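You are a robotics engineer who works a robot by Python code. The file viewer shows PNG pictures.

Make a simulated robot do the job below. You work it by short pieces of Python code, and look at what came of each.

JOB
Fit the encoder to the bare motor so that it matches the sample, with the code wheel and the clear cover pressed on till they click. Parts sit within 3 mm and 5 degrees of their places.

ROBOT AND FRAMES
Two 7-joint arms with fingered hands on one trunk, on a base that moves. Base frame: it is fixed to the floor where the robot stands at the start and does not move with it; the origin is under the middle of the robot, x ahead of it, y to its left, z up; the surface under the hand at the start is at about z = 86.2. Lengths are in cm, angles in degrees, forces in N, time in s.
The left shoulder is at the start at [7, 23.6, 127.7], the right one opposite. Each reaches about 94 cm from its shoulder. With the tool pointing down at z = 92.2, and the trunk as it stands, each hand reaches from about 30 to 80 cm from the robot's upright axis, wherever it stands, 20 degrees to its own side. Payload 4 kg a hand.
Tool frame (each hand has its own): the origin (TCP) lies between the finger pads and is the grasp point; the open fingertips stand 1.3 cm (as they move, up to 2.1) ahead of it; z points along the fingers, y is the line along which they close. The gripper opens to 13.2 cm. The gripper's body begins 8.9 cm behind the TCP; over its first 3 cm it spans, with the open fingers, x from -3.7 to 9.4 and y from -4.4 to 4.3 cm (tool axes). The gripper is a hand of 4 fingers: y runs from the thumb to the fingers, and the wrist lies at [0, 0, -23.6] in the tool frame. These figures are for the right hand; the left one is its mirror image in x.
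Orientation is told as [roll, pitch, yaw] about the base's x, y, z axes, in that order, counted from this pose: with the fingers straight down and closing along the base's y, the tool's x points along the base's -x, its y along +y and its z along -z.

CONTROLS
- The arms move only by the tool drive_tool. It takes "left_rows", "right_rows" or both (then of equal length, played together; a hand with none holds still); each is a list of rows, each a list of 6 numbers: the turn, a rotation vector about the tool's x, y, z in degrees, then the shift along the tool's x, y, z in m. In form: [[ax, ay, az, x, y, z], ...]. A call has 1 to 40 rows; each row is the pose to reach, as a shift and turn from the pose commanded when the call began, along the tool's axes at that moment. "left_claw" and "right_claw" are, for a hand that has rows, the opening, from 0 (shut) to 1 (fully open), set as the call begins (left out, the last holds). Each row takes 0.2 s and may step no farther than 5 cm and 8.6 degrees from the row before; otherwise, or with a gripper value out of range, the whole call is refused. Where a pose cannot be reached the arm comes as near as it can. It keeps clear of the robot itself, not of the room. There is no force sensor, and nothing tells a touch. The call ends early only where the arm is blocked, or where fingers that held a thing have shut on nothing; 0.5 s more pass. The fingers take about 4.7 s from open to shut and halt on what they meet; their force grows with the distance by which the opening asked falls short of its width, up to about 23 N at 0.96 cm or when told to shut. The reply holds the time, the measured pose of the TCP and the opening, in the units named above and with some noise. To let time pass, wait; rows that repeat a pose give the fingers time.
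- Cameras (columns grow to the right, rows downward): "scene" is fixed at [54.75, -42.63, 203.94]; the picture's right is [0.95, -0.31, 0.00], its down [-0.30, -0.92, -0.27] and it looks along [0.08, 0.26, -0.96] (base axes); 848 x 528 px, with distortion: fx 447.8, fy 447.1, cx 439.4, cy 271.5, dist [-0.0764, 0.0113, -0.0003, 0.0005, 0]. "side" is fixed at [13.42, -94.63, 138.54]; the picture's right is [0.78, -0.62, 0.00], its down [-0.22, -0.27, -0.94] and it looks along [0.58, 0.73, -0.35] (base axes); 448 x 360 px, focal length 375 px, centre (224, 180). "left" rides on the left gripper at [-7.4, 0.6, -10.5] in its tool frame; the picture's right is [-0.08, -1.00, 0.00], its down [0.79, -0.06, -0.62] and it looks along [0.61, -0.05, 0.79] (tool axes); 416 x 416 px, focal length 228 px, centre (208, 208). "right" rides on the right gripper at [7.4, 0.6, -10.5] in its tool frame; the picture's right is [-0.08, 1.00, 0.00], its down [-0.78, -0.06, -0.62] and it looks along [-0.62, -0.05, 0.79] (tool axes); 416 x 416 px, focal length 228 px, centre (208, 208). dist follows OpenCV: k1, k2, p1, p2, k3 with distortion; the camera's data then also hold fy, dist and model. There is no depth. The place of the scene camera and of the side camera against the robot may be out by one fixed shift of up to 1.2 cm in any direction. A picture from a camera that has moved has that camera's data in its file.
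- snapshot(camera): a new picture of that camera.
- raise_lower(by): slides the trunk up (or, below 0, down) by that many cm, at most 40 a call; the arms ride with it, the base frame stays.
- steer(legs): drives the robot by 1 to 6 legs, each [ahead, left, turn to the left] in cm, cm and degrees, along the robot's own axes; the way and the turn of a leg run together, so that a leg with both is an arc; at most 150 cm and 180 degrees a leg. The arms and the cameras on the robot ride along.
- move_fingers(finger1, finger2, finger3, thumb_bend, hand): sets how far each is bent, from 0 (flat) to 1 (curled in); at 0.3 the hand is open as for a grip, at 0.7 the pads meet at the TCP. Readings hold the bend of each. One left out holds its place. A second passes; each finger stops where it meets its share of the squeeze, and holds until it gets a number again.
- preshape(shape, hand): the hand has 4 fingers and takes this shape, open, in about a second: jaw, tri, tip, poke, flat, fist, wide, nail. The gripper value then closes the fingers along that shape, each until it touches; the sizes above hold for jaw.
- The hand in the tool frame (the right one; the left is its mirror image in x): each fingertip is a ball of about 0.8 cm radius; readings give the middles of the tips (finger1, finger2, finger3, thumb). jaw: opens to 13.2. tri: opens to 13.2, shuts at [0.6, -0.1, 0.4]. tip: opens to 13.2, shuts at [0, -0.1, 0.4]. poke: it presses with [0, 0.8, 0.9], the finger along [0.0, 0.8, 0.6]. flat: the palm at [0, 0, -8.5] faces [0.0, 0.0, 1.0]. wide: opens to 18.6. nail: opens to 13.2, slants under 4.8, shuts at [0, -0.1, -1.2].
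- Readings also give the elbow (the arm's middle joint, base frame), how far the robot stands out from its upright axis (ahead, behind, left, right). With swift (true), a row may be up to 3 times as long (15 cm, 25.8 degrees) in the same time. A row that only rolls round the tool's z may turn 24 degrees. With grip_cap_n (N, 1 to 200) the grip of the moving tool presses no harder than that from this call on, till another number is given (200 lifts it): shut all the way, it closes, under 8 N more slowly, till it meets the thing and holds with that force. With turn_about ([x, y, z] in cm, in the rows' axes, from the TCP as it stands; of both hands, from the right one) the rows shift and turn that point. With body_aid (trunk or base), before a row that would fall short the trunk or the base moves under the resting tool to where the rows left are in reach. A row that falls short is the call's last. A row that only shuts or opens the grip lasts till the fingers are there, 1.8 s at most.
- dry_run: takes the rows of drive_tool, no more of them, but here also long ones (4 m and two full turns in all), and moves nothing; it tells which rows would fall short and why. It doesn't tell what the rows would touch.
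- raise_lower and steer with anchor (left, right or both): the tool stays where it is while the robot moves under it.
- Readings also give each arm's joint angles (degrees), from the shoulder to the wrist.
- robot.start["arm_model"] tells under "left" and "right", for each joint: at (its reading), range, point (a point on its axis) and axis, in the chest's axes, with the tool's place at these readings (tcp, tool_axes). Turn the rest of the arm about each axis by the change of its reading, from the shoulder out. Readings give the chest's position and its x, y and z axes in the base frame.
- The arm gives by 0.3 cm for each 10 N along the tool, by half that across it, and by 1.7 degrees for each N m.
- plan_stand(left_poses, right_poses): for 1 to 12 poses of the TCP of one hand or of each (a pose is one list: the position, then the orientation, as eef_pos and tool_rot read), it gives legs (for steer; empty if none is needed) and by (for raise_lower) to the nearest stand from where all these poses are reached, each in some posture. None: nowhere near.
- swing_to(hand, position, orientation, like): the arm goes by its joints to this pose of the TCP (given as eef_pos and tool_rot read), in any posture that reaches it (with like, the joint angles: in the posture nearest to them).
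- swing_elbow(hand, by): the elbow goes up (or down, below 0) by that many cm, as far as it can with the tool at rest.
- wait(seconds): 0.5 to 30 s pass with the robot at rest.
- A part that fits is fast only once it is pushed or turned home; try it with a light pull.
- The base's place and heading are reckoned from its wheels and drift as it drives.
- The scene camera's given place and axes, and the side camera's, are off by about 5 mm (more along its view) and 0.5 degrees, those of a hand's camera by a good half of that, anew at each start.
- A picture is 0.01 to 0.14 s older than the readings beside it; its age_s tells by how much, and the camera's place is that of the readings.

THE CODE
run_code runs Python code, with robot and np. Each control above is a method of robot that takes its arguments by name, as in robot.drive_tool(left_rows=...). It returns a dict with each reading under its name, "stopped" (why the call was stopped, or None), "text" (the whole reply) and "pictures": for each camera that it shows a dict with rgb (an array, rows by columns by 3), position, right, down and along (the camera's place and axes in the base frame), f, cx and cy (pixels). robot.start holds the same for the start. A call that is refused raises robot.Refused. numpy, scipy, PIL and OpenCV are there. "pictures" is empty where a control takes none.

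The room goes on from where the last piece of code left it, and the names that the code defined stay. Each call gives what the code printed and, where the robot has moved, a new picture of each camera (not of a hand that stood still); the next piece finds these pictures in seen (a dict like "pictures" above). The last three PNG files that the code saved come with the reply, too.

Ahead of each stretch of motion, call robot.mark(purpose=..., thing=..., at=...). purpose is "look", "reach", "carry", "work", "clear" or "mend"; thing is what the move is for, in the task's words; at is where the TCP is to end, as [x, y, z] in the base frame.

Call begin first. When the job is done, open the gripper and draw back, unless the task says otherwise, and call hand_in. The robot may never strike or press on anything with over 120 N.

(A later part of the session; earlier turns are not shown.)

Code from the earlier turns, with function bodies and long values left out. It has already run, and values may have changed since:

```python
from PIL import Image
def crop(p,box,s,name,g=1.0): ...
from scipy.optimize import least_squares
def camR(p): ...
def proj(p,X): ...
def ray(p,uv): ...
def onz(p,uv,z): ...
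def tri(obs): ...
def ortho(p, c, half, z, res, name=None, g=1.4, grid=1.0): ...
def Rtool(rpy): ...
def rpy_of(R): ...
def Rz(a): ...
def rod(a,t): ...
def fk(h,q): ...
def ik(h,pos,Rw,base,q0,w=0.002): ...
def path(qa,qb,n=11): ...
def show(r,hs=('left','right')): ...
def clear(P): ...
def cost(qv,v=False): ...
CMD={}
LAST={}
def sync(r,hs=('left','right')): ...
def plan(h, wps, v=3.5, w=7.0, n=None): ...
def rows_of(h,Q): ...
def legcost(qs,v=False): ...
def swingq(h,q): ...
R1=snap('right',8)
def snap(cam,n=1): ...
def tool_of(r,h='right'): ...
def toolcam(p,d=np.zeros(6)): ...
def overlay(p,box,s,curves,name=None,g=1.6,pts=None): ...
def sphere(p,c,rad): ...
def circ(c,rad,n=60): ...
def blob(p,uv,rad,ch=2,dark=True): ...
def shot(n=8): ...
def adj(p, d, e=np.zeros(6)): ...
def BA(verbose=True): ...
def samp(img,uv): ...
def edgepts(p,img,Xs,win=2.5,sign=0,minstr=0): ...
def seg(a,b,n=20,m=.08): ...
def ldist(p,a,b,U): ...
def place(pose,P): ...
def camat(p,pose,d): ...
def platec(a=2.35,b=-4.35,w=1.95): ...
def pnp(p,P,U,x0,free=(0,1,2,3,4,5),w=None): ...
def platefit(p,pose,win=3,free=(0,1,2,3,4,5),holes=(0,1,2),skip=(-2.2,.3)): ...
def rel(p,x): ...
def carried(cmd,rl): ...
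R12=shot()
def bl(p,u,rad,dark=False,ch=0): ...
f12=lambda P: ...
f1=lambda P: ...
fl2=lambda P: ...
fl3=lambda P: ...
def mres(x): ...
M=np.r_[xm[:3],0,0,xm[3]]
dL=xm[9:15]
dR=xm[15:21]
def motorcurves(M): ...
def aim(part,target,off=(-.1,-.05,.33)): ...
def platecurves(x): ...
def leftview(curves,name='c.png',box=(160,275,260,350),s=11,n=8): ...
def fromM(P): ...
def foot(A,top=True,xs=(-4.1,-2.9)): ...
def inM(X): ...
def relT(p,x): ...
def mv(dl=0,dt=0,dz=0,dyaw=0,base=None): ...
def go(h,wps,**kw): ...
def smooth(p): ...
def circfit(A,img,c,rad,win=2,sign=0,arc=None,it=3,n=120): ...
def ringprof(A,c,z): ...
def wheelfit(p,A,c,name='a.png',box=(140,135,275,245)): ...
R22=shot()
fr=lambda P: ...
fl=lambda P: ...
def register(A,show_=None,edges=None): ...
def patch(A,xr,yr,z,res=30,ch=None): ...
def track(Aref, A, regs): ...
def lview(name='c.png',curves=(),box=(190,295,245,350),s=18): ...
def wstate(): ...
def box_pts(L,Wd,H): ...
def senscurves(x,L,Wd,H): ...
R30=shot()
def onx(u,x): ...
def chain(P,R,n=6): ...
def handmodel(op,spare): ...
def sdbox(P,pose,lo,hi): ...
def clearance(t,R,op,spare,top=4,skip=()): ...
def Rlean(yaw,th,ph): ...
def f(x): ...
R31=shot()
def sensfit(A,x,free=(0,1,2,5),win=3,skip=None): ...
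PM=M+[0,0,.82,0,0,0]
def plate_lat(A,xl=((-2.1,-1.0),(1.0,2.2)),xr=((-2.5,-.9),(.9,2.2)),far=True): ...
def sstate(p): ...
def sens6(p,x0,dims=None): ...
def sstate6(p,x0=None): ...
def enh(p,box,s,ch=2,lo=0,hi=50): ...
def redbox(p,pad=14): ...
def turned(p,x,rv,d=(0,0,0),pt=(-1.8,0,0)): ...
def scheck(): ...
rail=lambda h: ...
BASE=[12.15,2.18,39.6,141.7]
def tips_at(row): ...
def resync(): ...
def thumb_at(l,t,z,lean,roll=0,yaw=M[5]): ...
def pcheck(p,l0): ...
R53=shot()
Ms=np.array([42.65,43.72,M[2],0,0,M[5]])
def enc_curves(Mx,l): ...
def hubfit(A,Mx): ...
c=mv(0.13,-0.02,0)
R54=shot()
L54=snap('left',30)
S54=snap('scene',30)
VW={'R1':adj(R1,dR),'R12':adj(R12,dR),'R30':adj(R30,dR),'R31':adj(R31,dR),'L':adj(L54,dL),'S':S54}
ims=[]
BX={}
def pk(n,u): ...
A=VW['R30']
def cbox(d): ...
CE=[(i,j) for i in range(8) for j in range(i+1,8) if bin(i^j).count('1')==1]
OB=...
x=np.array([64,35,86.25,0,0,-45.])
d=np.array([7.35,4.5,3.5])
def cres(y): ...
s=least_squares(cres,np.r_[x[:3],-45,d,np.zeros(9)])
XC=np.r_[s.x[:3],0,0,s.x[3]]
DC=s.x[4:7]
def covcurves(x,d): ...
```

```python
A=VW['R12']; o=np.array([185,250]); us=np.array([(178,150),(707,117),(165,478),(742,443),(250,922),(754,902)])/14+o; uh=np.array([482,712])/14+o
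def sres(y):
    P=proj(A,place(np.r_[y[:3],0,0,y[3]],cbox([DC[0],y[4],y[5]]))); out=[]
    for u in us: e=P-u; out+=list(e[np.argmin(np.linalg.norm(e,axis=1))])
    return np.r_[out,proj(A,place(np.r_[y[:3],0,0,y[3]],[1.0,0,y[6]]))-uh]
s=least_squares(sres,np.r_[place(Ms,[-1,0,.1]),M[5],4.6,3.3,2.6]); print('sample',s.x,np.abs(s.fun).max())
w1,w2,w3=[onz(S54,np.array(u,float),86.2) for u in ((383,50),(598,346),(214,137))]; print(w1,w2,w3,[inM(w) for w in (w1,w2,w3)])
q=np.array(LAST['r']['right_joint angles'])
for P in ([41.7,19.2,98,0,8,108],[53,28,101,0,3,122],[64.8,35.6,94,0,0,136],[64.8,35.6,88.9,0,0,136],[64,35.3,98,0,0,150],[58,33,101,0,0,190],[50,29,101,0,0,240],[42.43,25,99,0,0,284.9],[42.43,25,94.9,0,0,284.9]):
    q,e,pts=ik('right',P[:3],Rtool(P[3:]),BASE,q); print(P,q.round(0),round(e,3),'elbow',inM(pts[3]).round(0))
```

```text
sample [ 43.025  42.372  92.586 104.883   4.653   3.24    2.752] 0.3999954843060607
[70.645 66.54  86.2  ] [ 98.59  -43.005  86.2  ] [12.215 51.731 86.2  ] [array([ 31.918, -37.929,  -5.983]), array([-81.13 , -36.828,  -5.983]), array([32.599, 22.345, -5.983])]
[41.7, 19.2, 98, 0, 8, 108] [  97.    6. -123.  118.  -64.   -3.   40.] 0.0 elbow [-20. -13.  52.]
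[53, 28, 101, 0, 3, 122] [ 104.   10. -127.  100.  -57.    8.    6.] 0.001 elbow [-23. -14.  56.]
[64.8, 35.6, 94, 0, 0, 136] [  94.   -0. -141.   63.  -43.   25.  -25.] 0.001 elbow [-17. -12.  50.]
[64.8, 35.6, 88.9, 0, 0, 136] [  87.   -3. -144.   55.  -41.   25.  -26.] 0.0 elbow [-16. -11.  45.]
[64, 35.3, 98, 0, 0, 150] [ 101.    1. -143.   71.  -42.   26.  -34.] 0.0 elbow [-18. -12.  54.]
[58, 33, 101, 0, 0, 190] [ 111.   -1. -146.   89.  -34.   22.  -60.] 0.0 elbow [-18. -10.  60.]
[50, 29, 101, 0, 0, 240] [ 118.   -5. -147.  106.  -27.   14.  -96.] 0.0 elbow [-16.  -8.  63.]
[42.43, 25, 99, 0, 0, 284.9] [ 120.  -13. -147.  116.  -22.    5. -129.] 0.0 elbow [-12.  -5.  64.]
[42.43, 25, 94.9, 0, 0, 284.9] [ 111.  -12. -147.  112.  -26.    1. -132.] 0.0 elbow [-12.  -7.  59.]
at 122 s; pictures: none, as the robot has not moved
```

```python
a=mv(-0.7,0,0.1); b=mv(-0.9,0,2.2); c=mv(-0.3,-0.8,5.6); b[4]=11; c[3:]=[0,8,107]
robot.mark(purpose='clear',thing='sensor',at=list(c[:3]))
go('right',[a,b,c],v=1.6,quiet=True)
robot.mark(purpose='reach',thing='clear cover',at=[64.8,35.6,88.9])
r=robot.preshape(shape='jaw',hand='right'); LAST['r']=r; show(r,('right',))
R55=shot(); crop(R55,(130,130,290,320),6,'a.png',2.4); L55=lview(box=(150,270,245,335),s=12); pcheck(R55,-1.15)
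```

```text
cmd [ 42.396  19.831  99.638   0.      8.    107.   ] off [ 0.084 -0.001  0.082]
stopped None t 124.5 base [12.15, 2.18, 39.6] chest [12.16, 2.31, 141.54]
right ('eef_pos', [42.47, 19.81, 99.69]) ('tool_rot', [0.0, 8.0, 107.0]) ('opening', 13.12) ('shape', 'jaw') ('bend', [0.29, 0.33, 0.29, 0.33]) ('fingertips', [[2.32, 7.49, 0.52], [0.02, 6.95, 0.62], [-2.33, 7.54, 0.49], [-0.05, -7.03, 0.53]]) ('joint angles', [98.9, 7.3, -121.0, 118.3, -65.5, -0.5, 40.0]) ('elbow', [60.33, 9.19, 145.85])
tool by camera data [ 42.473  19.88   99.707   0.023   8.117 107.14 ] minus cmd [0.077 0.049 0.069]
hub [-0.129 -0.133  2.76 ] 0.5090709278927699 front -1.1309052319471018 rel hub -1.0017991390387928 thumb [-5.697 -5.752  6.99 ] thumb-front -4.56656879541101
at 125 s; pictures: scene, right, side, a.png, c.png
```

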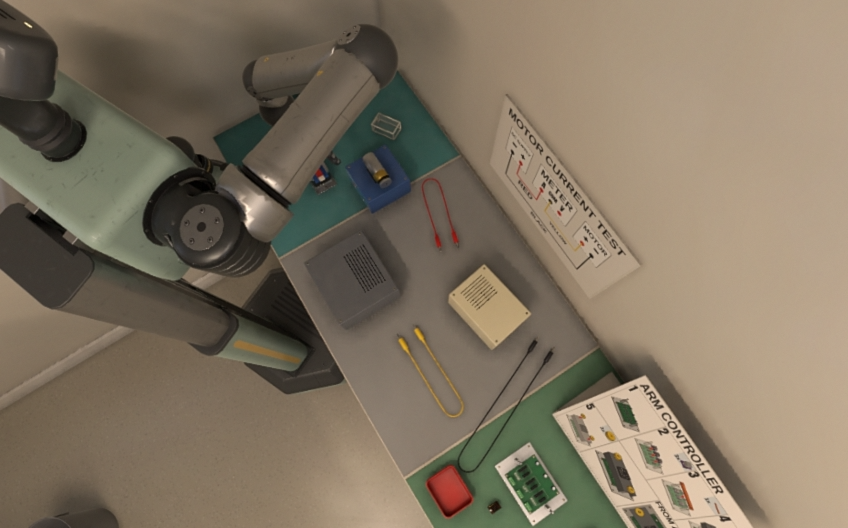

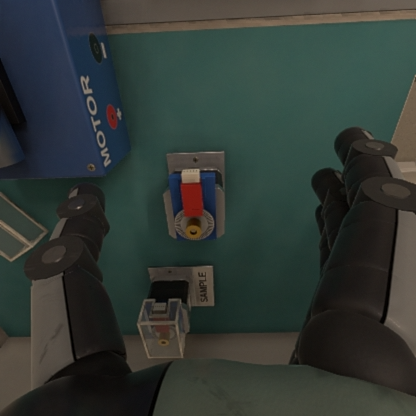

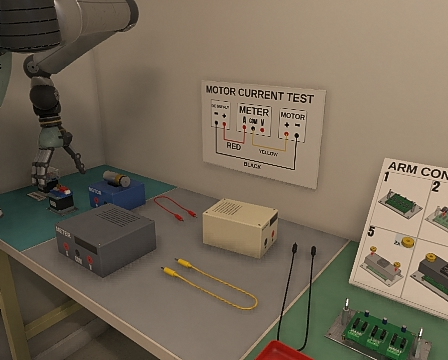

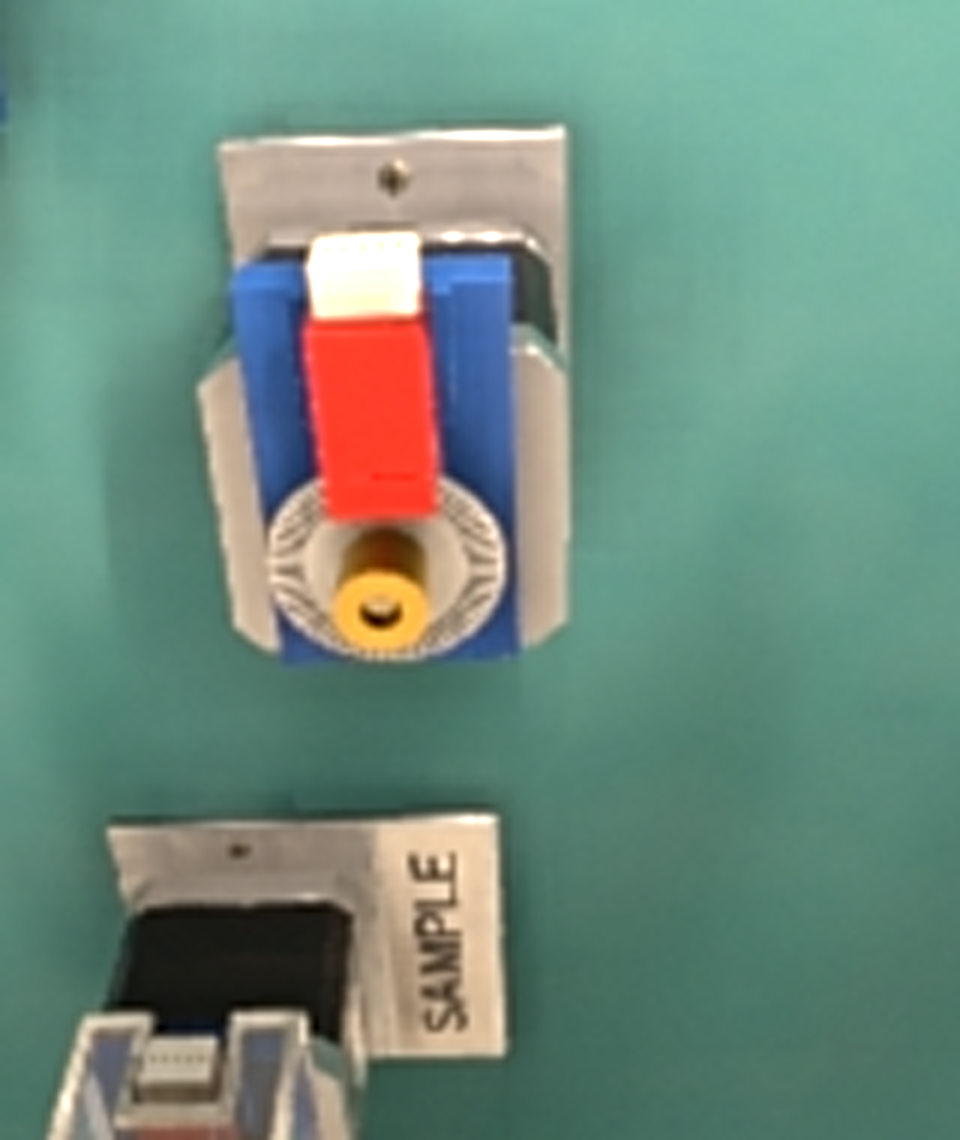

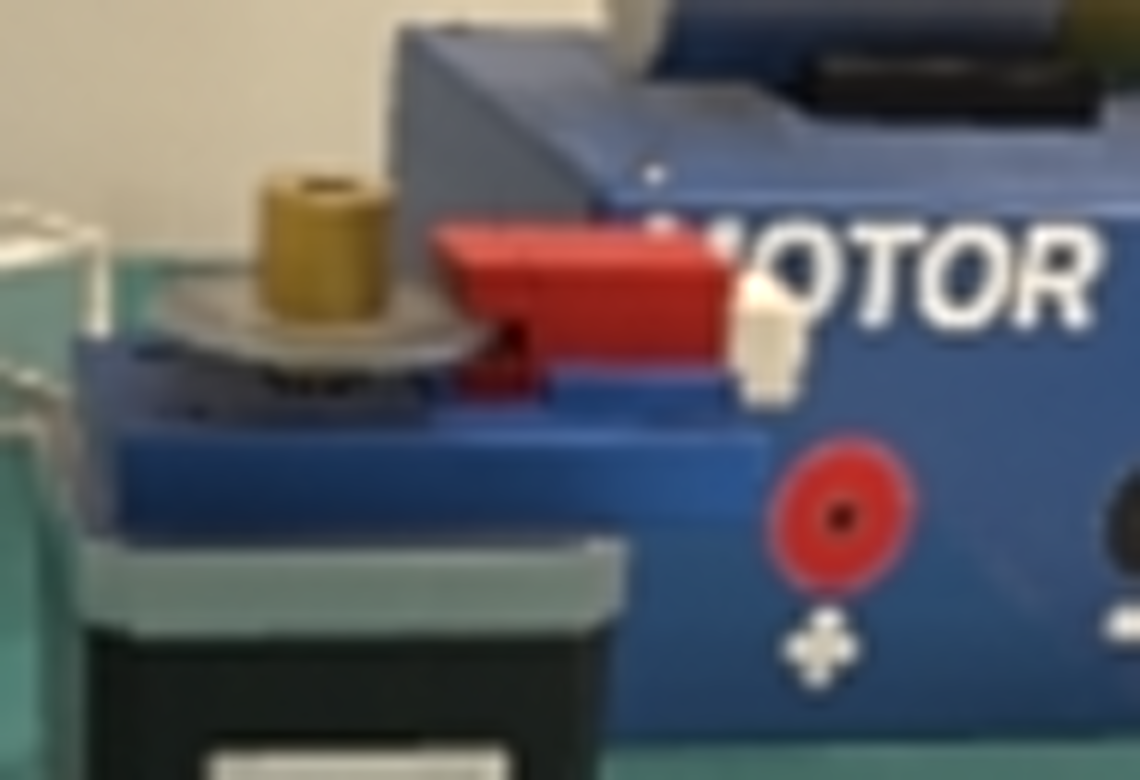

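```python
L55=snap('left',40); R55['F']=snap('right',30)['F']
print(plate_lat(adj(R55,dR),xl=((-2.4,-1.0),(1.0,2.0)),xr=((-2.5,-.9),(.9,2.0))))
wps=[[44.5,25,100.8,0,6,112],[53,32.5,100.3,0,3,123],[62.8,35.4,96.5,0,.3,134],[64.8,35.6,92.4,0,0,136.06]]
Q=plan('right',wps,3.0,7)
for i,q in enumerate(Q): print(q.round(1),clearance(q[:3],Rtool(q[3:]),max(7,13.2-.56*i),0,2))
robot.mark(purpose='reach',thing='clear cover',at=[64.8,35.6,88.9])
go('right',wps,v=3.0,claw=6.6/13.2,grip_cap_n=200,quiet=True)
R56=shot(); A56=adj(R56,dR); show(LAST['r'],('right',))
overlay(A56,(140,90,280,240),7,covcurves(XC,DC),'a.png',2);
```

```text
{'y0': np.float64(-0.162), 'yaw': np.float64(-0.03), 'hw': np.float64(1.993)}
[ 42.8  21.1 100.    0.    7.5 108.1] [(4.08, 'th', 'bluemotor'), (4.59, 'th', 'bluebox')]
[ 43.8  23.7 100.7   0.    6.5 110.6] [(4.78, 'th', 'bluemotor'), (6.02, 'th', 'bluebox')]
[ 45.3  26.1 100.8   0.    5.6 113.3] [(5.52, 'f2', 'wheel'), (5.97, 'f2', 'sensor')]
[ 47.1  28.3 100.7   0.    4.8 116. ] [(4.43, 'f2', 'wheel'), (5.13, 'f2', 'sensor')]
[ 49.2  30.1 100.6   0.    4.1 118.6] [(4.31, 'f2', 'wheel'), (5.23, 'f2', 'sensor')]
[ 51.6  31.7 100.4   0.    3.4 121.3] [(5.32, 'f2', 'wheel'), (5.96, 'f3', 'wheel')]
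[ 54.1  33.  100.1   0.    2.7 124.3] [(6.02, 'f3', 'wheel'), (6.68, 'f1', 'wheel')]
[ 56.7  33.9  99.5   0.    1.9 127.3] [(5.41, 'f1', 'bluemotor'), (6.53, 'f1', 'bluebox')]
[ 59.3  34.7  98.6   0.    1.1 130.2] [(3.38, 'f1', 'bluemotor'), (5.51, 'f1', 'bluebox')]
[ 61.7  35.2  97.3   0.    0.5 132.9] [(2.45, 'f1', 'bluemotor'), (4.12, 'f1', 'bluebox')]
[ 63.7  35.5  95.3   0.    0.1 134.9] [(1.91, 'f1', 'bluemotor'), (2.12, 'f1', 'bluebox')]
[ 64.5  35.6  93.3   0.    0.  135.8] [(0.72, 'f1', 'bluebox'), (1.86, 'f1', 'bluemotor')]
[ 64.8  35.6  92.4   0.   -0.  136.1] [(0.55, 'f1', 'bluebox'), (1.95, 'f1', 'bluemotor')]
cmd [ 64.8   35.6   92.4    0.    -0.   136.06] off [ 0.06 -0.04  0.04]
tool by camera data [ 64.868  35.601  92.274  -0.025  -0.026 135.971] minus cmd [ 0.068  0.001 -0.126]
stopped None t 127.8 base [12.15, 2.18, 39.6] chest [12.36, 2.3, 141.79]
right ('eef_pos', [64.86, 35.56, 92.44]) ('tool_rot', [0.1, -0.2, 135.9]) ('opening', 6.56) ('shape', 'jaw') ('bend', [0.5, 0.5, 0.5, 0.5]) ('fingertips', [[2.32, 4.04, 0.48], [-0.08, 4.12, 0.48], [-2.29, 4.1, 0.46], [0.02, -4.29, 0.45]]) ('joint angles', [86.4, 3.7, -126.0, 56.9, -56.6, 15.7, -37.1]) ('elbow', [58.92, 10.63, 137.61])
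at 128 s; pictures: scene, right, side, a.png
```

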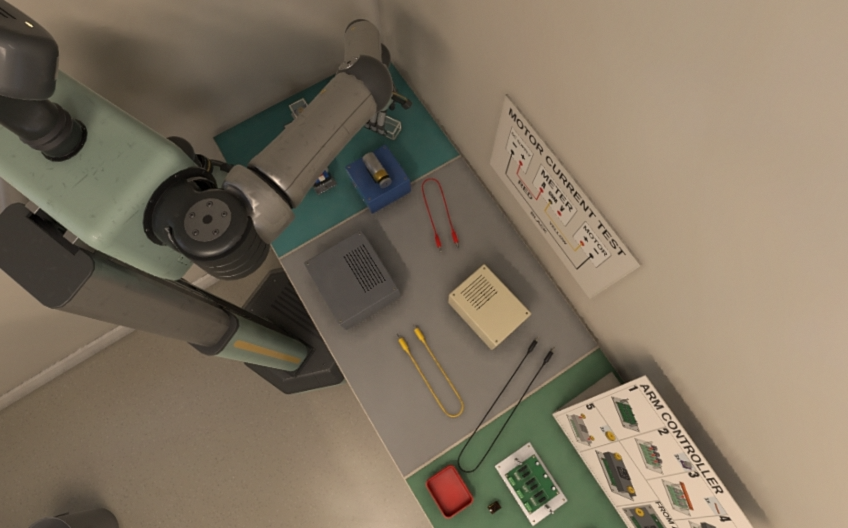

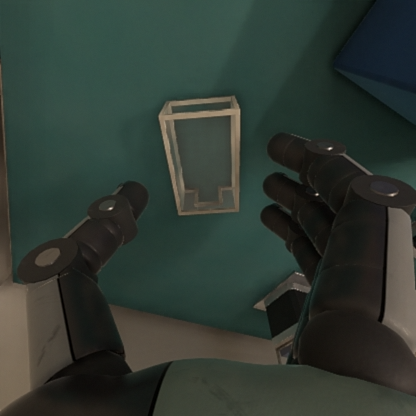

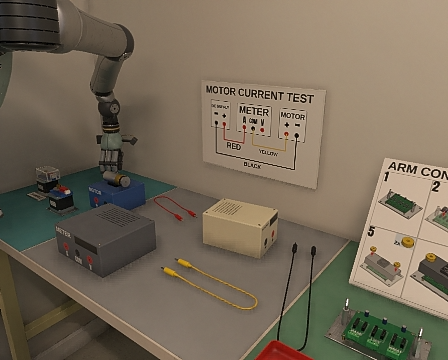

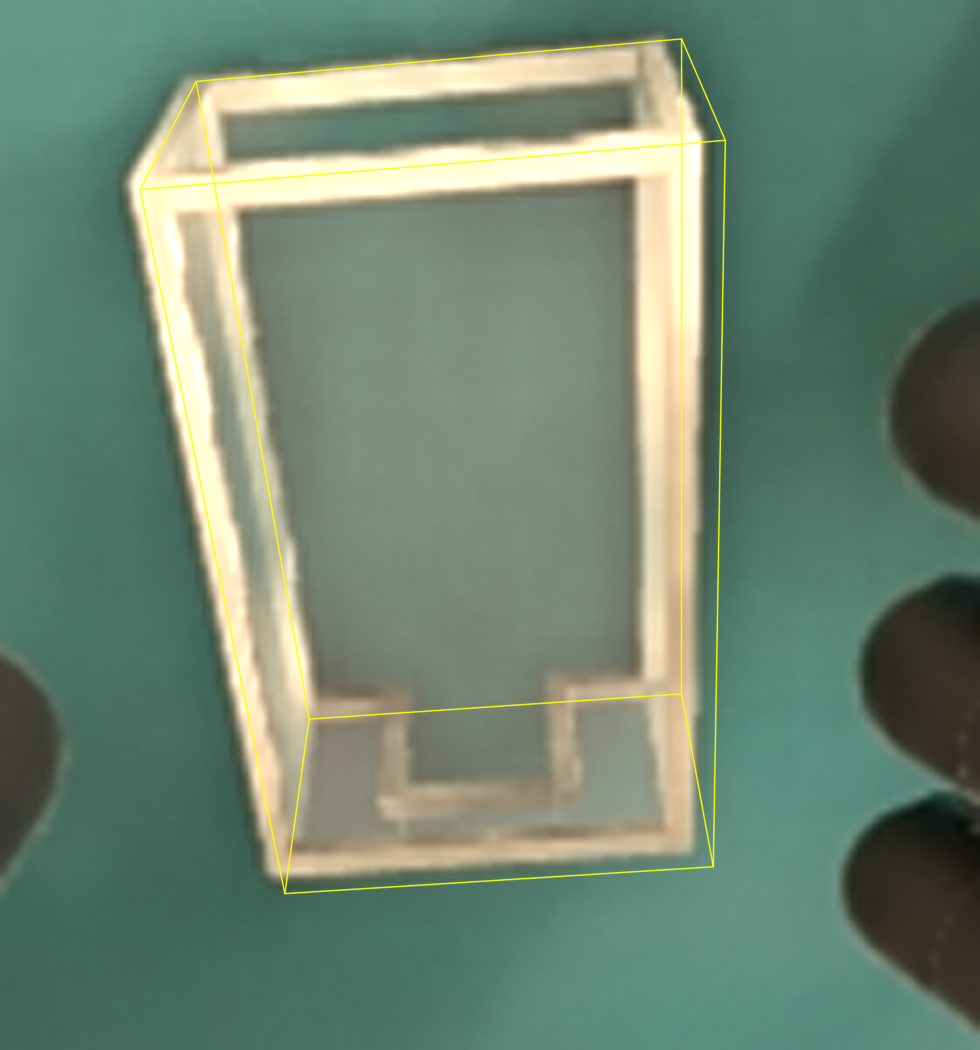

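```python
def cedges(d,sel=None):
    L,W,H,b=d[0]/2,d[1]/2,d[2],d[3]
    E={'tl':([L-.2,W,H],[-L+.2,W,H]),'tr':([L-.2,-W,H],[-L+.2,-W,H]),'tf':([-L,W-.2,H],[-L,-W+.2,H]),'bn':([L,W-.2,0],[L,-W+.2,0]),
       'tni':([L-b,W-.9,H],[L-b,-W+.9,H]),'tnl':([L,W-.9,H-b],[L,-W+.9,H-b]),'bni':([L-b,W-.6,b],[L-b,-W+.6,b]),
       'bl':([L-1.8,W-b,0],[-L+.6,W-b,0]),'br':([L-1.8,-W+b,0],[-L+.6,-W+b,0]),'vl':([L,W,.3],[L,W,H-.3]),'vr':([L,-W,.3],[L,-W,H-.3]),
       'tfi':([-L+b,W-.6,H-b],[-L+b,-W+.6,H-b])}
    return {k:v for k,v in E.items() if sel is None or k in sel}
def covfit(A,x0,d0,free,sel=None,w0=4,chan=None,E=cedges):
    F=A['F']; im=F[...,0] if chan is None else chan; y=np.r_[x0,d0].astype(float)
    for w in (w0,2,1.5):
        Us={k:edgepts(A,im,place(y[:6],seg(a,b,24,.05)),w) for k,(a,b) in E(y[6:],sel).items()}
        def rs(v):
            z=y.copy(); z[free]=v; return {k:ldist(A,*place(z[:6],[a,b]),Us[k]) for k,(a,b) in E(z[6:],sel).items() if len(Us[k])}
        s=least_squares(lambda v:np.concatenate(list(rs(v).values())),y[free],loss='soft_l1',f_scale=.2); y[free]=s.x
    return y[:6],y[6:],{k:round(float(np.median(v)),2) for k,v in rs(s.x).items()}
us=np.array([(128,183),(700,128),(272,878),(692,850),(193,80),(663,40)])/7+[140,90]
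Pc=np.array([[1,1,1],[1,-1,1],[-1,1,1],[-1,-1,1],[1,1,0],[1,-1,0]])*[7.4/2,4.55/2,3.3]
s=least_squares(lambda y:(proj(A56,place(np.r_[y[:3],0,0,y[3]],Pc))-us).ravel(),XC[[0,1,2,5]]); print(s.x,np.abs(s.fun).max())
x0=np.r_[s.x[:3],0,0,s.x[3]]
x,d,e=covfit(A56,x0,[7.4,4.55,3.3,.25],[0,1,2,5,7,8,9],w0=2); print(x,d,e)
x2,_,e=covfit(A56,x,d,[0,1,2,3,4,5],w0=2); print(x2,e)
XC56,DCV=x,d
print('cover centre in tool frame',Rtool(R56['tool'][3:]).T@(x[:3]-R56['tool'][:3]))
overlay(A56,(150,90,255,222),8,[place(x,np.array(v)) for v in cedges(d).values()],'a.png',1.6);
```

```text
[ 64.939  35.711  86.14  -44.067] 0.9685081691236661
[ 64.945  35.723  86.335   0.      0.    -44.25 ] [7.4   4.586 3.16  0.252] {'tl': -0.02, 'tr': -0.09, 'tf': -0.51, 'bn': 0.08, 'tni': 0.03, 'tnl': -0.16, 'bni': 0.0, 'bl': -0.16, 'br': 0.26, 'vl': 0.11, 'vr': -0.02, 'tfi': 1.16}
[ 64.948  35.726  86.336   0.139   0.023 -44.249] {'tl': 0.0, 'tr': -0.05, 'tf': -0.51, 'bn': 0.08, 'tni': 0.05, 'tnl': -0.16, 'bni': -0.01, 'bl': -0.23, 'br': 0.2, 'vl': 0.09, 'vr': -0.05, 'tfi': 1.16}
cover centre in tool frame [-0.027 -0.139  5.939]
at 128 s; pictures: a.png
```

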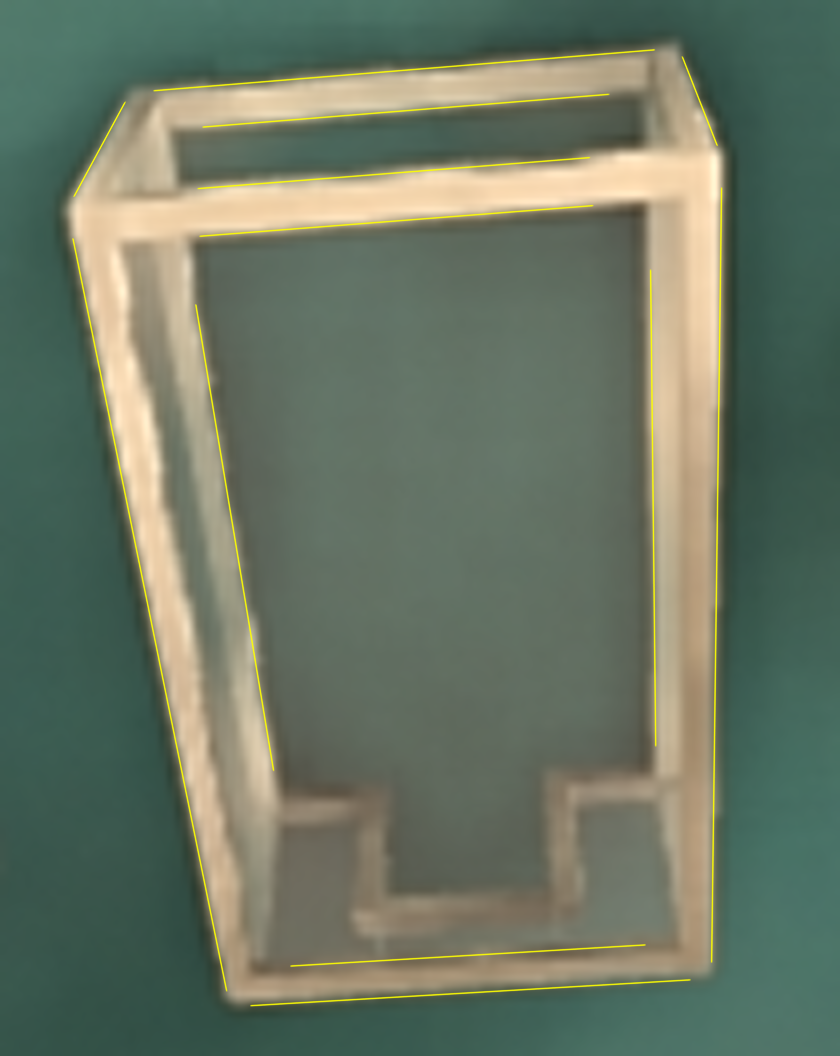

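```python
def cedges(d,sel=None):
    L,W,H,b=d[0]/2,d[1]/2,d[2],d[3]
    E={'tl':([L-.2,W,H],[-L+.2,W,H]),'tr':([L-.2,-W,H],[-L+.2,-W,H]),'tf':([-L,W-.2,H],[-L,-W+.2,H]),'bn':([L,W-.3,0],[L,-W+.3,0]),
       'tni':([L-b,W-.9,H],[L-b,-W+.9,H]),'tnl':([L,W-.9,H-b],[L,-W+.9,H-b]),'bni':([L-b,W-.6,b],[L-b,-W+.6,b]),
       'bl':([L-1.8,W-b,0],[-L+.6,W-b,0]),'br':([L-1.8,-W+b,0],[-L+.6,-W+b,0]),'vl':([L,W,.3],[L,W,H-.3]),'vr':([L,-W,.3],[L,-W,H-.3]),
       'bfl':([-L,1.2,b],[-L,1.9,b]),'bfr':([-L,-1.2,b],[-L,-1.9,b])}
    return {k:v for k,v in E.items() if sel is None or k in sel}
x,d,e=covfit(A56,XC56,DCV,[0,1,2,5,7,8,9],w0=2); print(x,d,e); XC56,DCV=x,d
rel_=Rtool(R56['tool'][3:]).T@(x[:3]-R56['tool'][:3]); print(rel_)
c=CMD['right'].copy(); c[:3]+=Rtool(c[3:])@(rel_-[0,-.05,2.55]); c[5]+=x[5]+180-R56['tool'][5]
robot.mark(purpose='reach',thing='clear cover',at=list(c[:3]))
go('right',[c],v=1.2,claw=5.8/13.2,quiet=True)
R57=shot(); A57=adj(R57,dR)
x,_,e=covfit(A57,XC56,DCV,[0,1,2,5],w0=3); rel_=Rtool(R57['tool'][3:]).T@(x[:3]-R57['tool'][:3]); print(x,e,rel_); XC57=x
assert abs(rel_[1])<.3 and abs(rel_[0])<.4
go('right',[c],n=1,claw=0,grip_cap_n=9)
R58=shot(); A58=adj(R58,dR)
x,_,e=covfit(A58,XC57,DCV,[0,1,2,3,4,5],w0=3); print(x,e); XC58=x
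overlay(A58,(130,110,280,270),7,[place(x,np.array(v)) for v in cedges(DCV).values()],'a.png',1.6);
```

```text
[ 64.945  35.723  86.335   0.      0.    -44.25 ] [7.4   4.586 3.16  0.252] {'tl': -0.02, 'tr': -0.09, 'tf': -0.51, 'bn': 0.08, 'tni': 0.03, 'tnl': -0.16, 'bni': 0.0, 'bl': -0.16, 'br': 0.26, 'vl': 0.11, 'vr': -0.02, 'tfi': 1.16}
[-0.027 -0.139  5.939]
cmd [ 64.842  35.682  89.011   0.     -0.    135.839] off [ 0.098 -0.072 -0.051]
tool by camera data [ 64.926  35.547  88.919  -0.026   0.091 135.843] minus cmd [ 0.084 -0.135 -0.093]
[ 64.875  35.646  86.388   0.      0.    -44.355] {'tl': 0.06, 'tr': -0.27, 'tf': -0.12, 'bn': 0.64, 'tni': 0.26, 'tnl': -0.07, 'bni': 0.04, 'bl': 0.11, 'br': 0.13, 'vl': 0.13, 'vr': -0.11, 'tfi': -0.63} [-0.11  -0.035  2.531]
stopped None t 130.7 base [12.15, 2.19, 39.6] chest [12.34, 2.28, 141.69]
right ('eef_pos', [64.99, 35.64, 88.99]) ('tool_rot', [0.1, -0.1, 135.8]) ('opening', 4.12) ('shape', 'jaw') ('bend', [0.57, 0.57, 0.58, 0.57]) ('fingertips', [[2.33, 2.93, 0.49], [-0.04, 2.89, 0.58], [-2.33, 2.89, 0.53], [0.0, -2.96, 0.38]]) ('joint angles', [81.0, 1.7, -125.2, 49.3, -56.2, 14.8, -41.1]) ('elbow', [57.74, 11.27, 134.36])
cmd [ 64.842  35.682  89.011   0.     -0.    135.839] off [ 0.148 -0.042 -0.021]
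tool by camera data [ 64.979  35.572  88.94   -0.054   0.081 135.836] minus cmd [ 0.137 -0.11  -0.071]
[ 64.972  35.71   86.408   0.363  -0.173 -44.642] {'tl': 0.07, 'tr': -0.11, 'tf': -0.15, 'bn': 0.49, 'tni': 0.12, 'tnl': -0.19, 'bni': 0.1, 'bl': 0.07, 'br': -0.03, 'vl': 0.05, 'vr': -0.03}
at 131 s; pictures: scene, right, side, a.png
```

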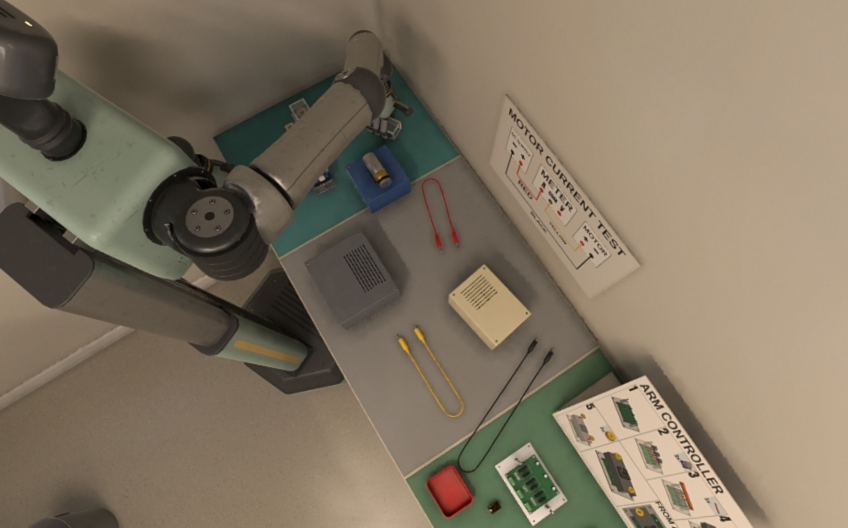

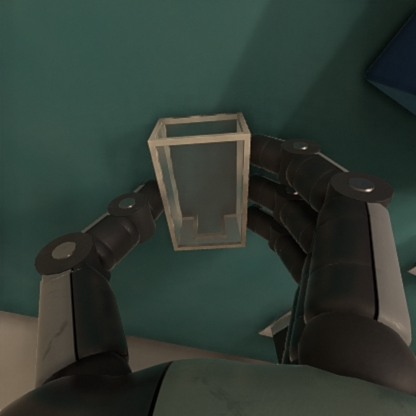

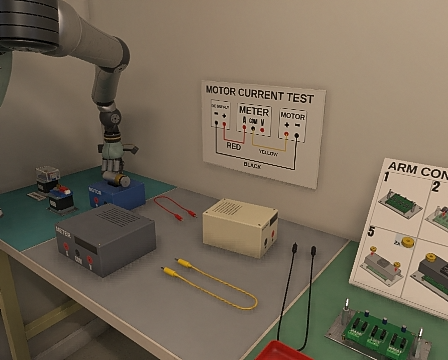

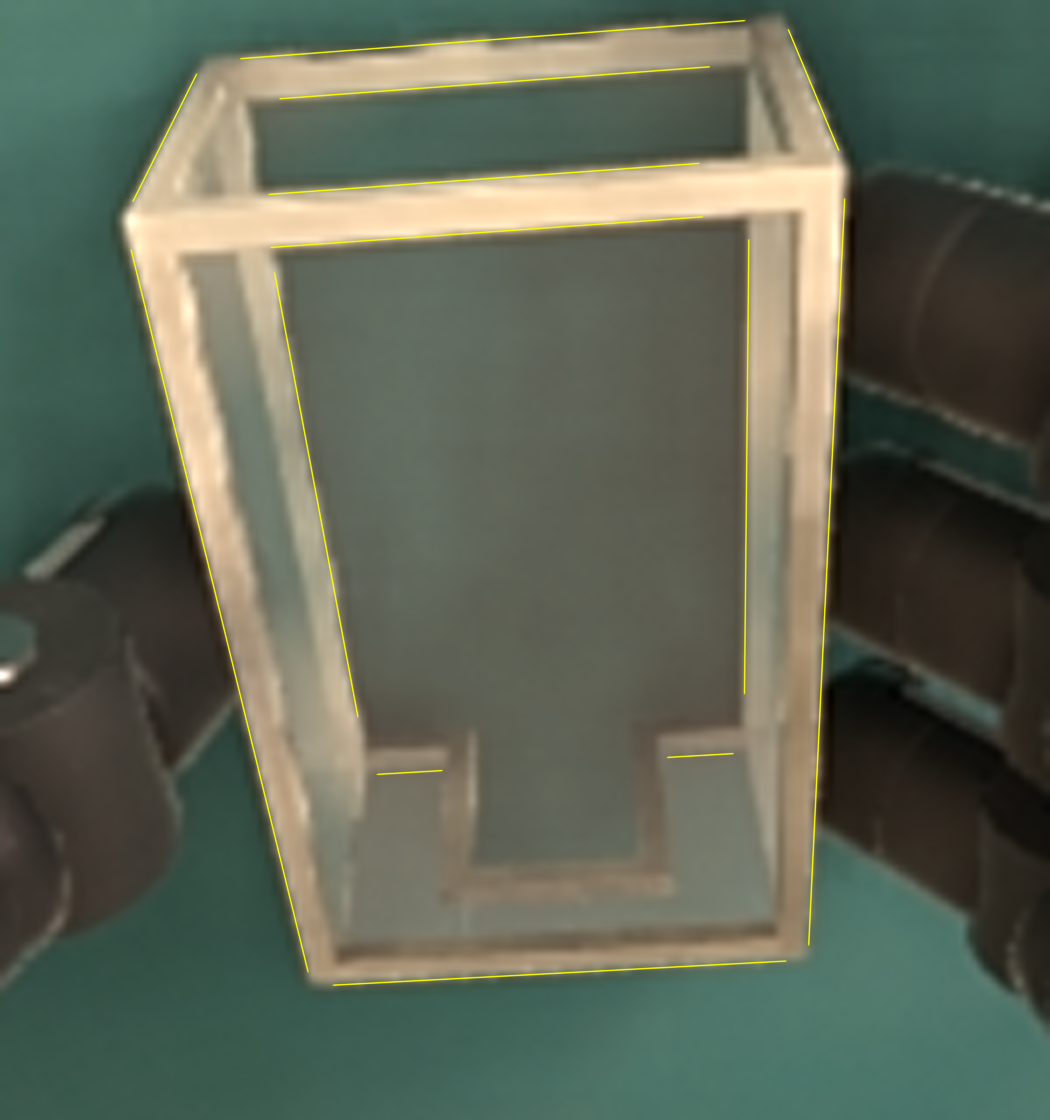

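```python
covfit.__defaults__=(None,4,None,cedges)
x,d,e=covfit(A57,XC57,DCV,[0,1,2,5,7,8,9],w0=2); print(x,d,e)
x,_,e=covfit(A58,XC58,DCV,[0,1,2,3,4,5],w0=2); print(x,e); XC58=x; RC=relT(R58,XC58)
tg=np.r_[fromM([-0.97,0.03,3.4]),0,0,M[5]]
c=aim(carried(CMD['right'],RC),tg,np.zeros(3)); c[5]=c[5]%360; c[3:5]=0; print(c)
c0=CMD['right']
wps=[[c0[0],c0[1],91.5,0,0,c0[5]],[62.5,35.8,96.5,0,0,165],[54,33,99.3,0,0,220],[45.5,27.3,99.2,0,0,268],c]
Q=go('right',wps,v=2.6,w=8,dry=True)
```

```text
[ 64.86   35.664  86.285   0.      0.    -44.295] [7.4   4.626 3.219 0.26 ] {'tl': -0.13, 'tr': -0.08, 'tf': 0.16, 'bn': 0.79, 'tni': -0.01, 'tnl': -0.15, 'bni': 0.04, 'bl': 0.25, 'br': 0.14, 'vl': 0.03, 'vr': 0.01, 'bfl': -0.03, 'bfr': -0.16}
[ 64.981  35.702  86.395   0.371  -0.441 -44.639] {'tl': 0.13, 'tr': -0.15, 'tf': 0.16, 'bn': 0.67, 'tni': 0.01, 'tnl': -0.28, 'bni': 0.27, 'bl': 0.14, 'br': -0.06, 'vl': -0.0, 'vr': -0.01, 'bfl': 0.22, 'bfr': -0.32}
[ 42.443  25.138  98.128   0.      0.    285.341]
22 every row is in reach
right fingertips at the last pose, as now bent (base frame): [[44.6, 28.1, 97.6], [45.3, 25.8, 97.6], [45.9, 23.6, 97.6], [39.6, 24.3, 97.7]]
at 131 s; pictures: scene, side
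```

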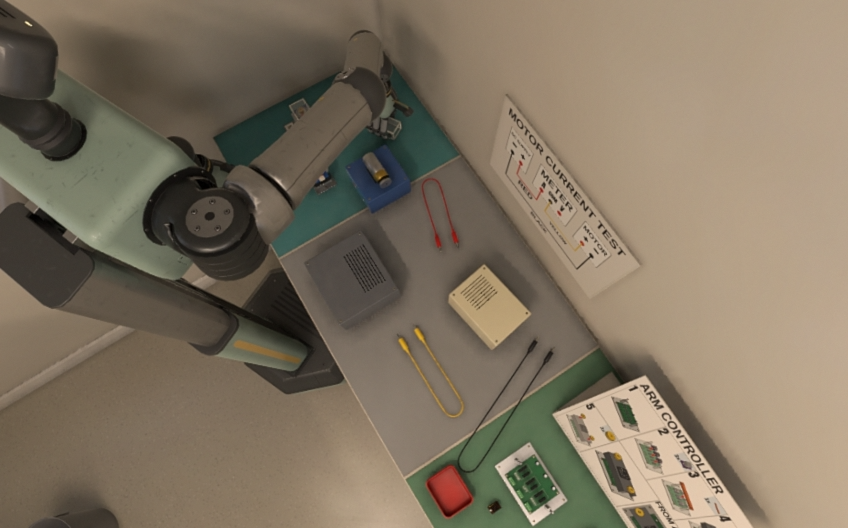

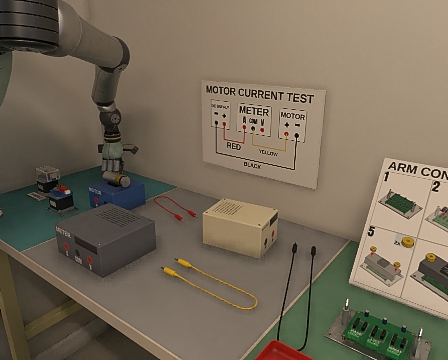

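```python
robot.mark(purpose='carry',thing='clear cover',at=[c[0],c[1],94.9])
go('right',wps,v=2.6,w=8)
R59=shot(16); A59=adj(R59,dR); xc=carried(R59['tool'],RC); print(inM(xc[:3]),xc[3:]-M[3:])
crop(R59,(130,95,280,270),7,'b.png',2.4)
overlay(A59,(130,95,280,270),7,[place(xc,np.array(v)) for v in cedges(DCV).values()]+platecurves(PM)[:1],'a.png',2.4);
L59=lview(box=(160,280,250,375),s=11,curves=platecurves(PM)[:1]+covcurves(xc,DCV))
```

```text
stopped None t 135.6 base [12.15, 2.18, 39.6] chest [12.3, 2.23, 141.69]
right ('eef_pos', [42.41, 24.94, 98.14]) ('tool_rot', [0.1, 0.0, -74.6]) ('opening', 4.13) ('shape', 'jaw') ('bend', [0.57, 0.57, 0.58, 0.57]) ('fingertips', [[2.33, 2.93, 0.49], [-0.04, 2.89, 0.58], [-2.33, 2.89, 0.53], [0.0, -2.96, 0.38]]) ('joint angles', [103.1, 3.6, -128.6, 114.3, -50.4, -2.4, -140.4]) ('elbow', [58.76, 10.6, 147.78])
cmd [ 42.443  25.138  98.128   0.      0.    285.341] off [-0.033 -0.198  0.012]
tool by camera data [ 42.334  24.912  98.238  -0.053   0.023 -74.657] minus cmd [-0.109 -0.225  0.11 ]
[-1.143  0.21   3.51 ] [ 0.369 -0.383 -0.001]
at 136 s; pictures: scene, right, side, b.png, a.png, c.png
```

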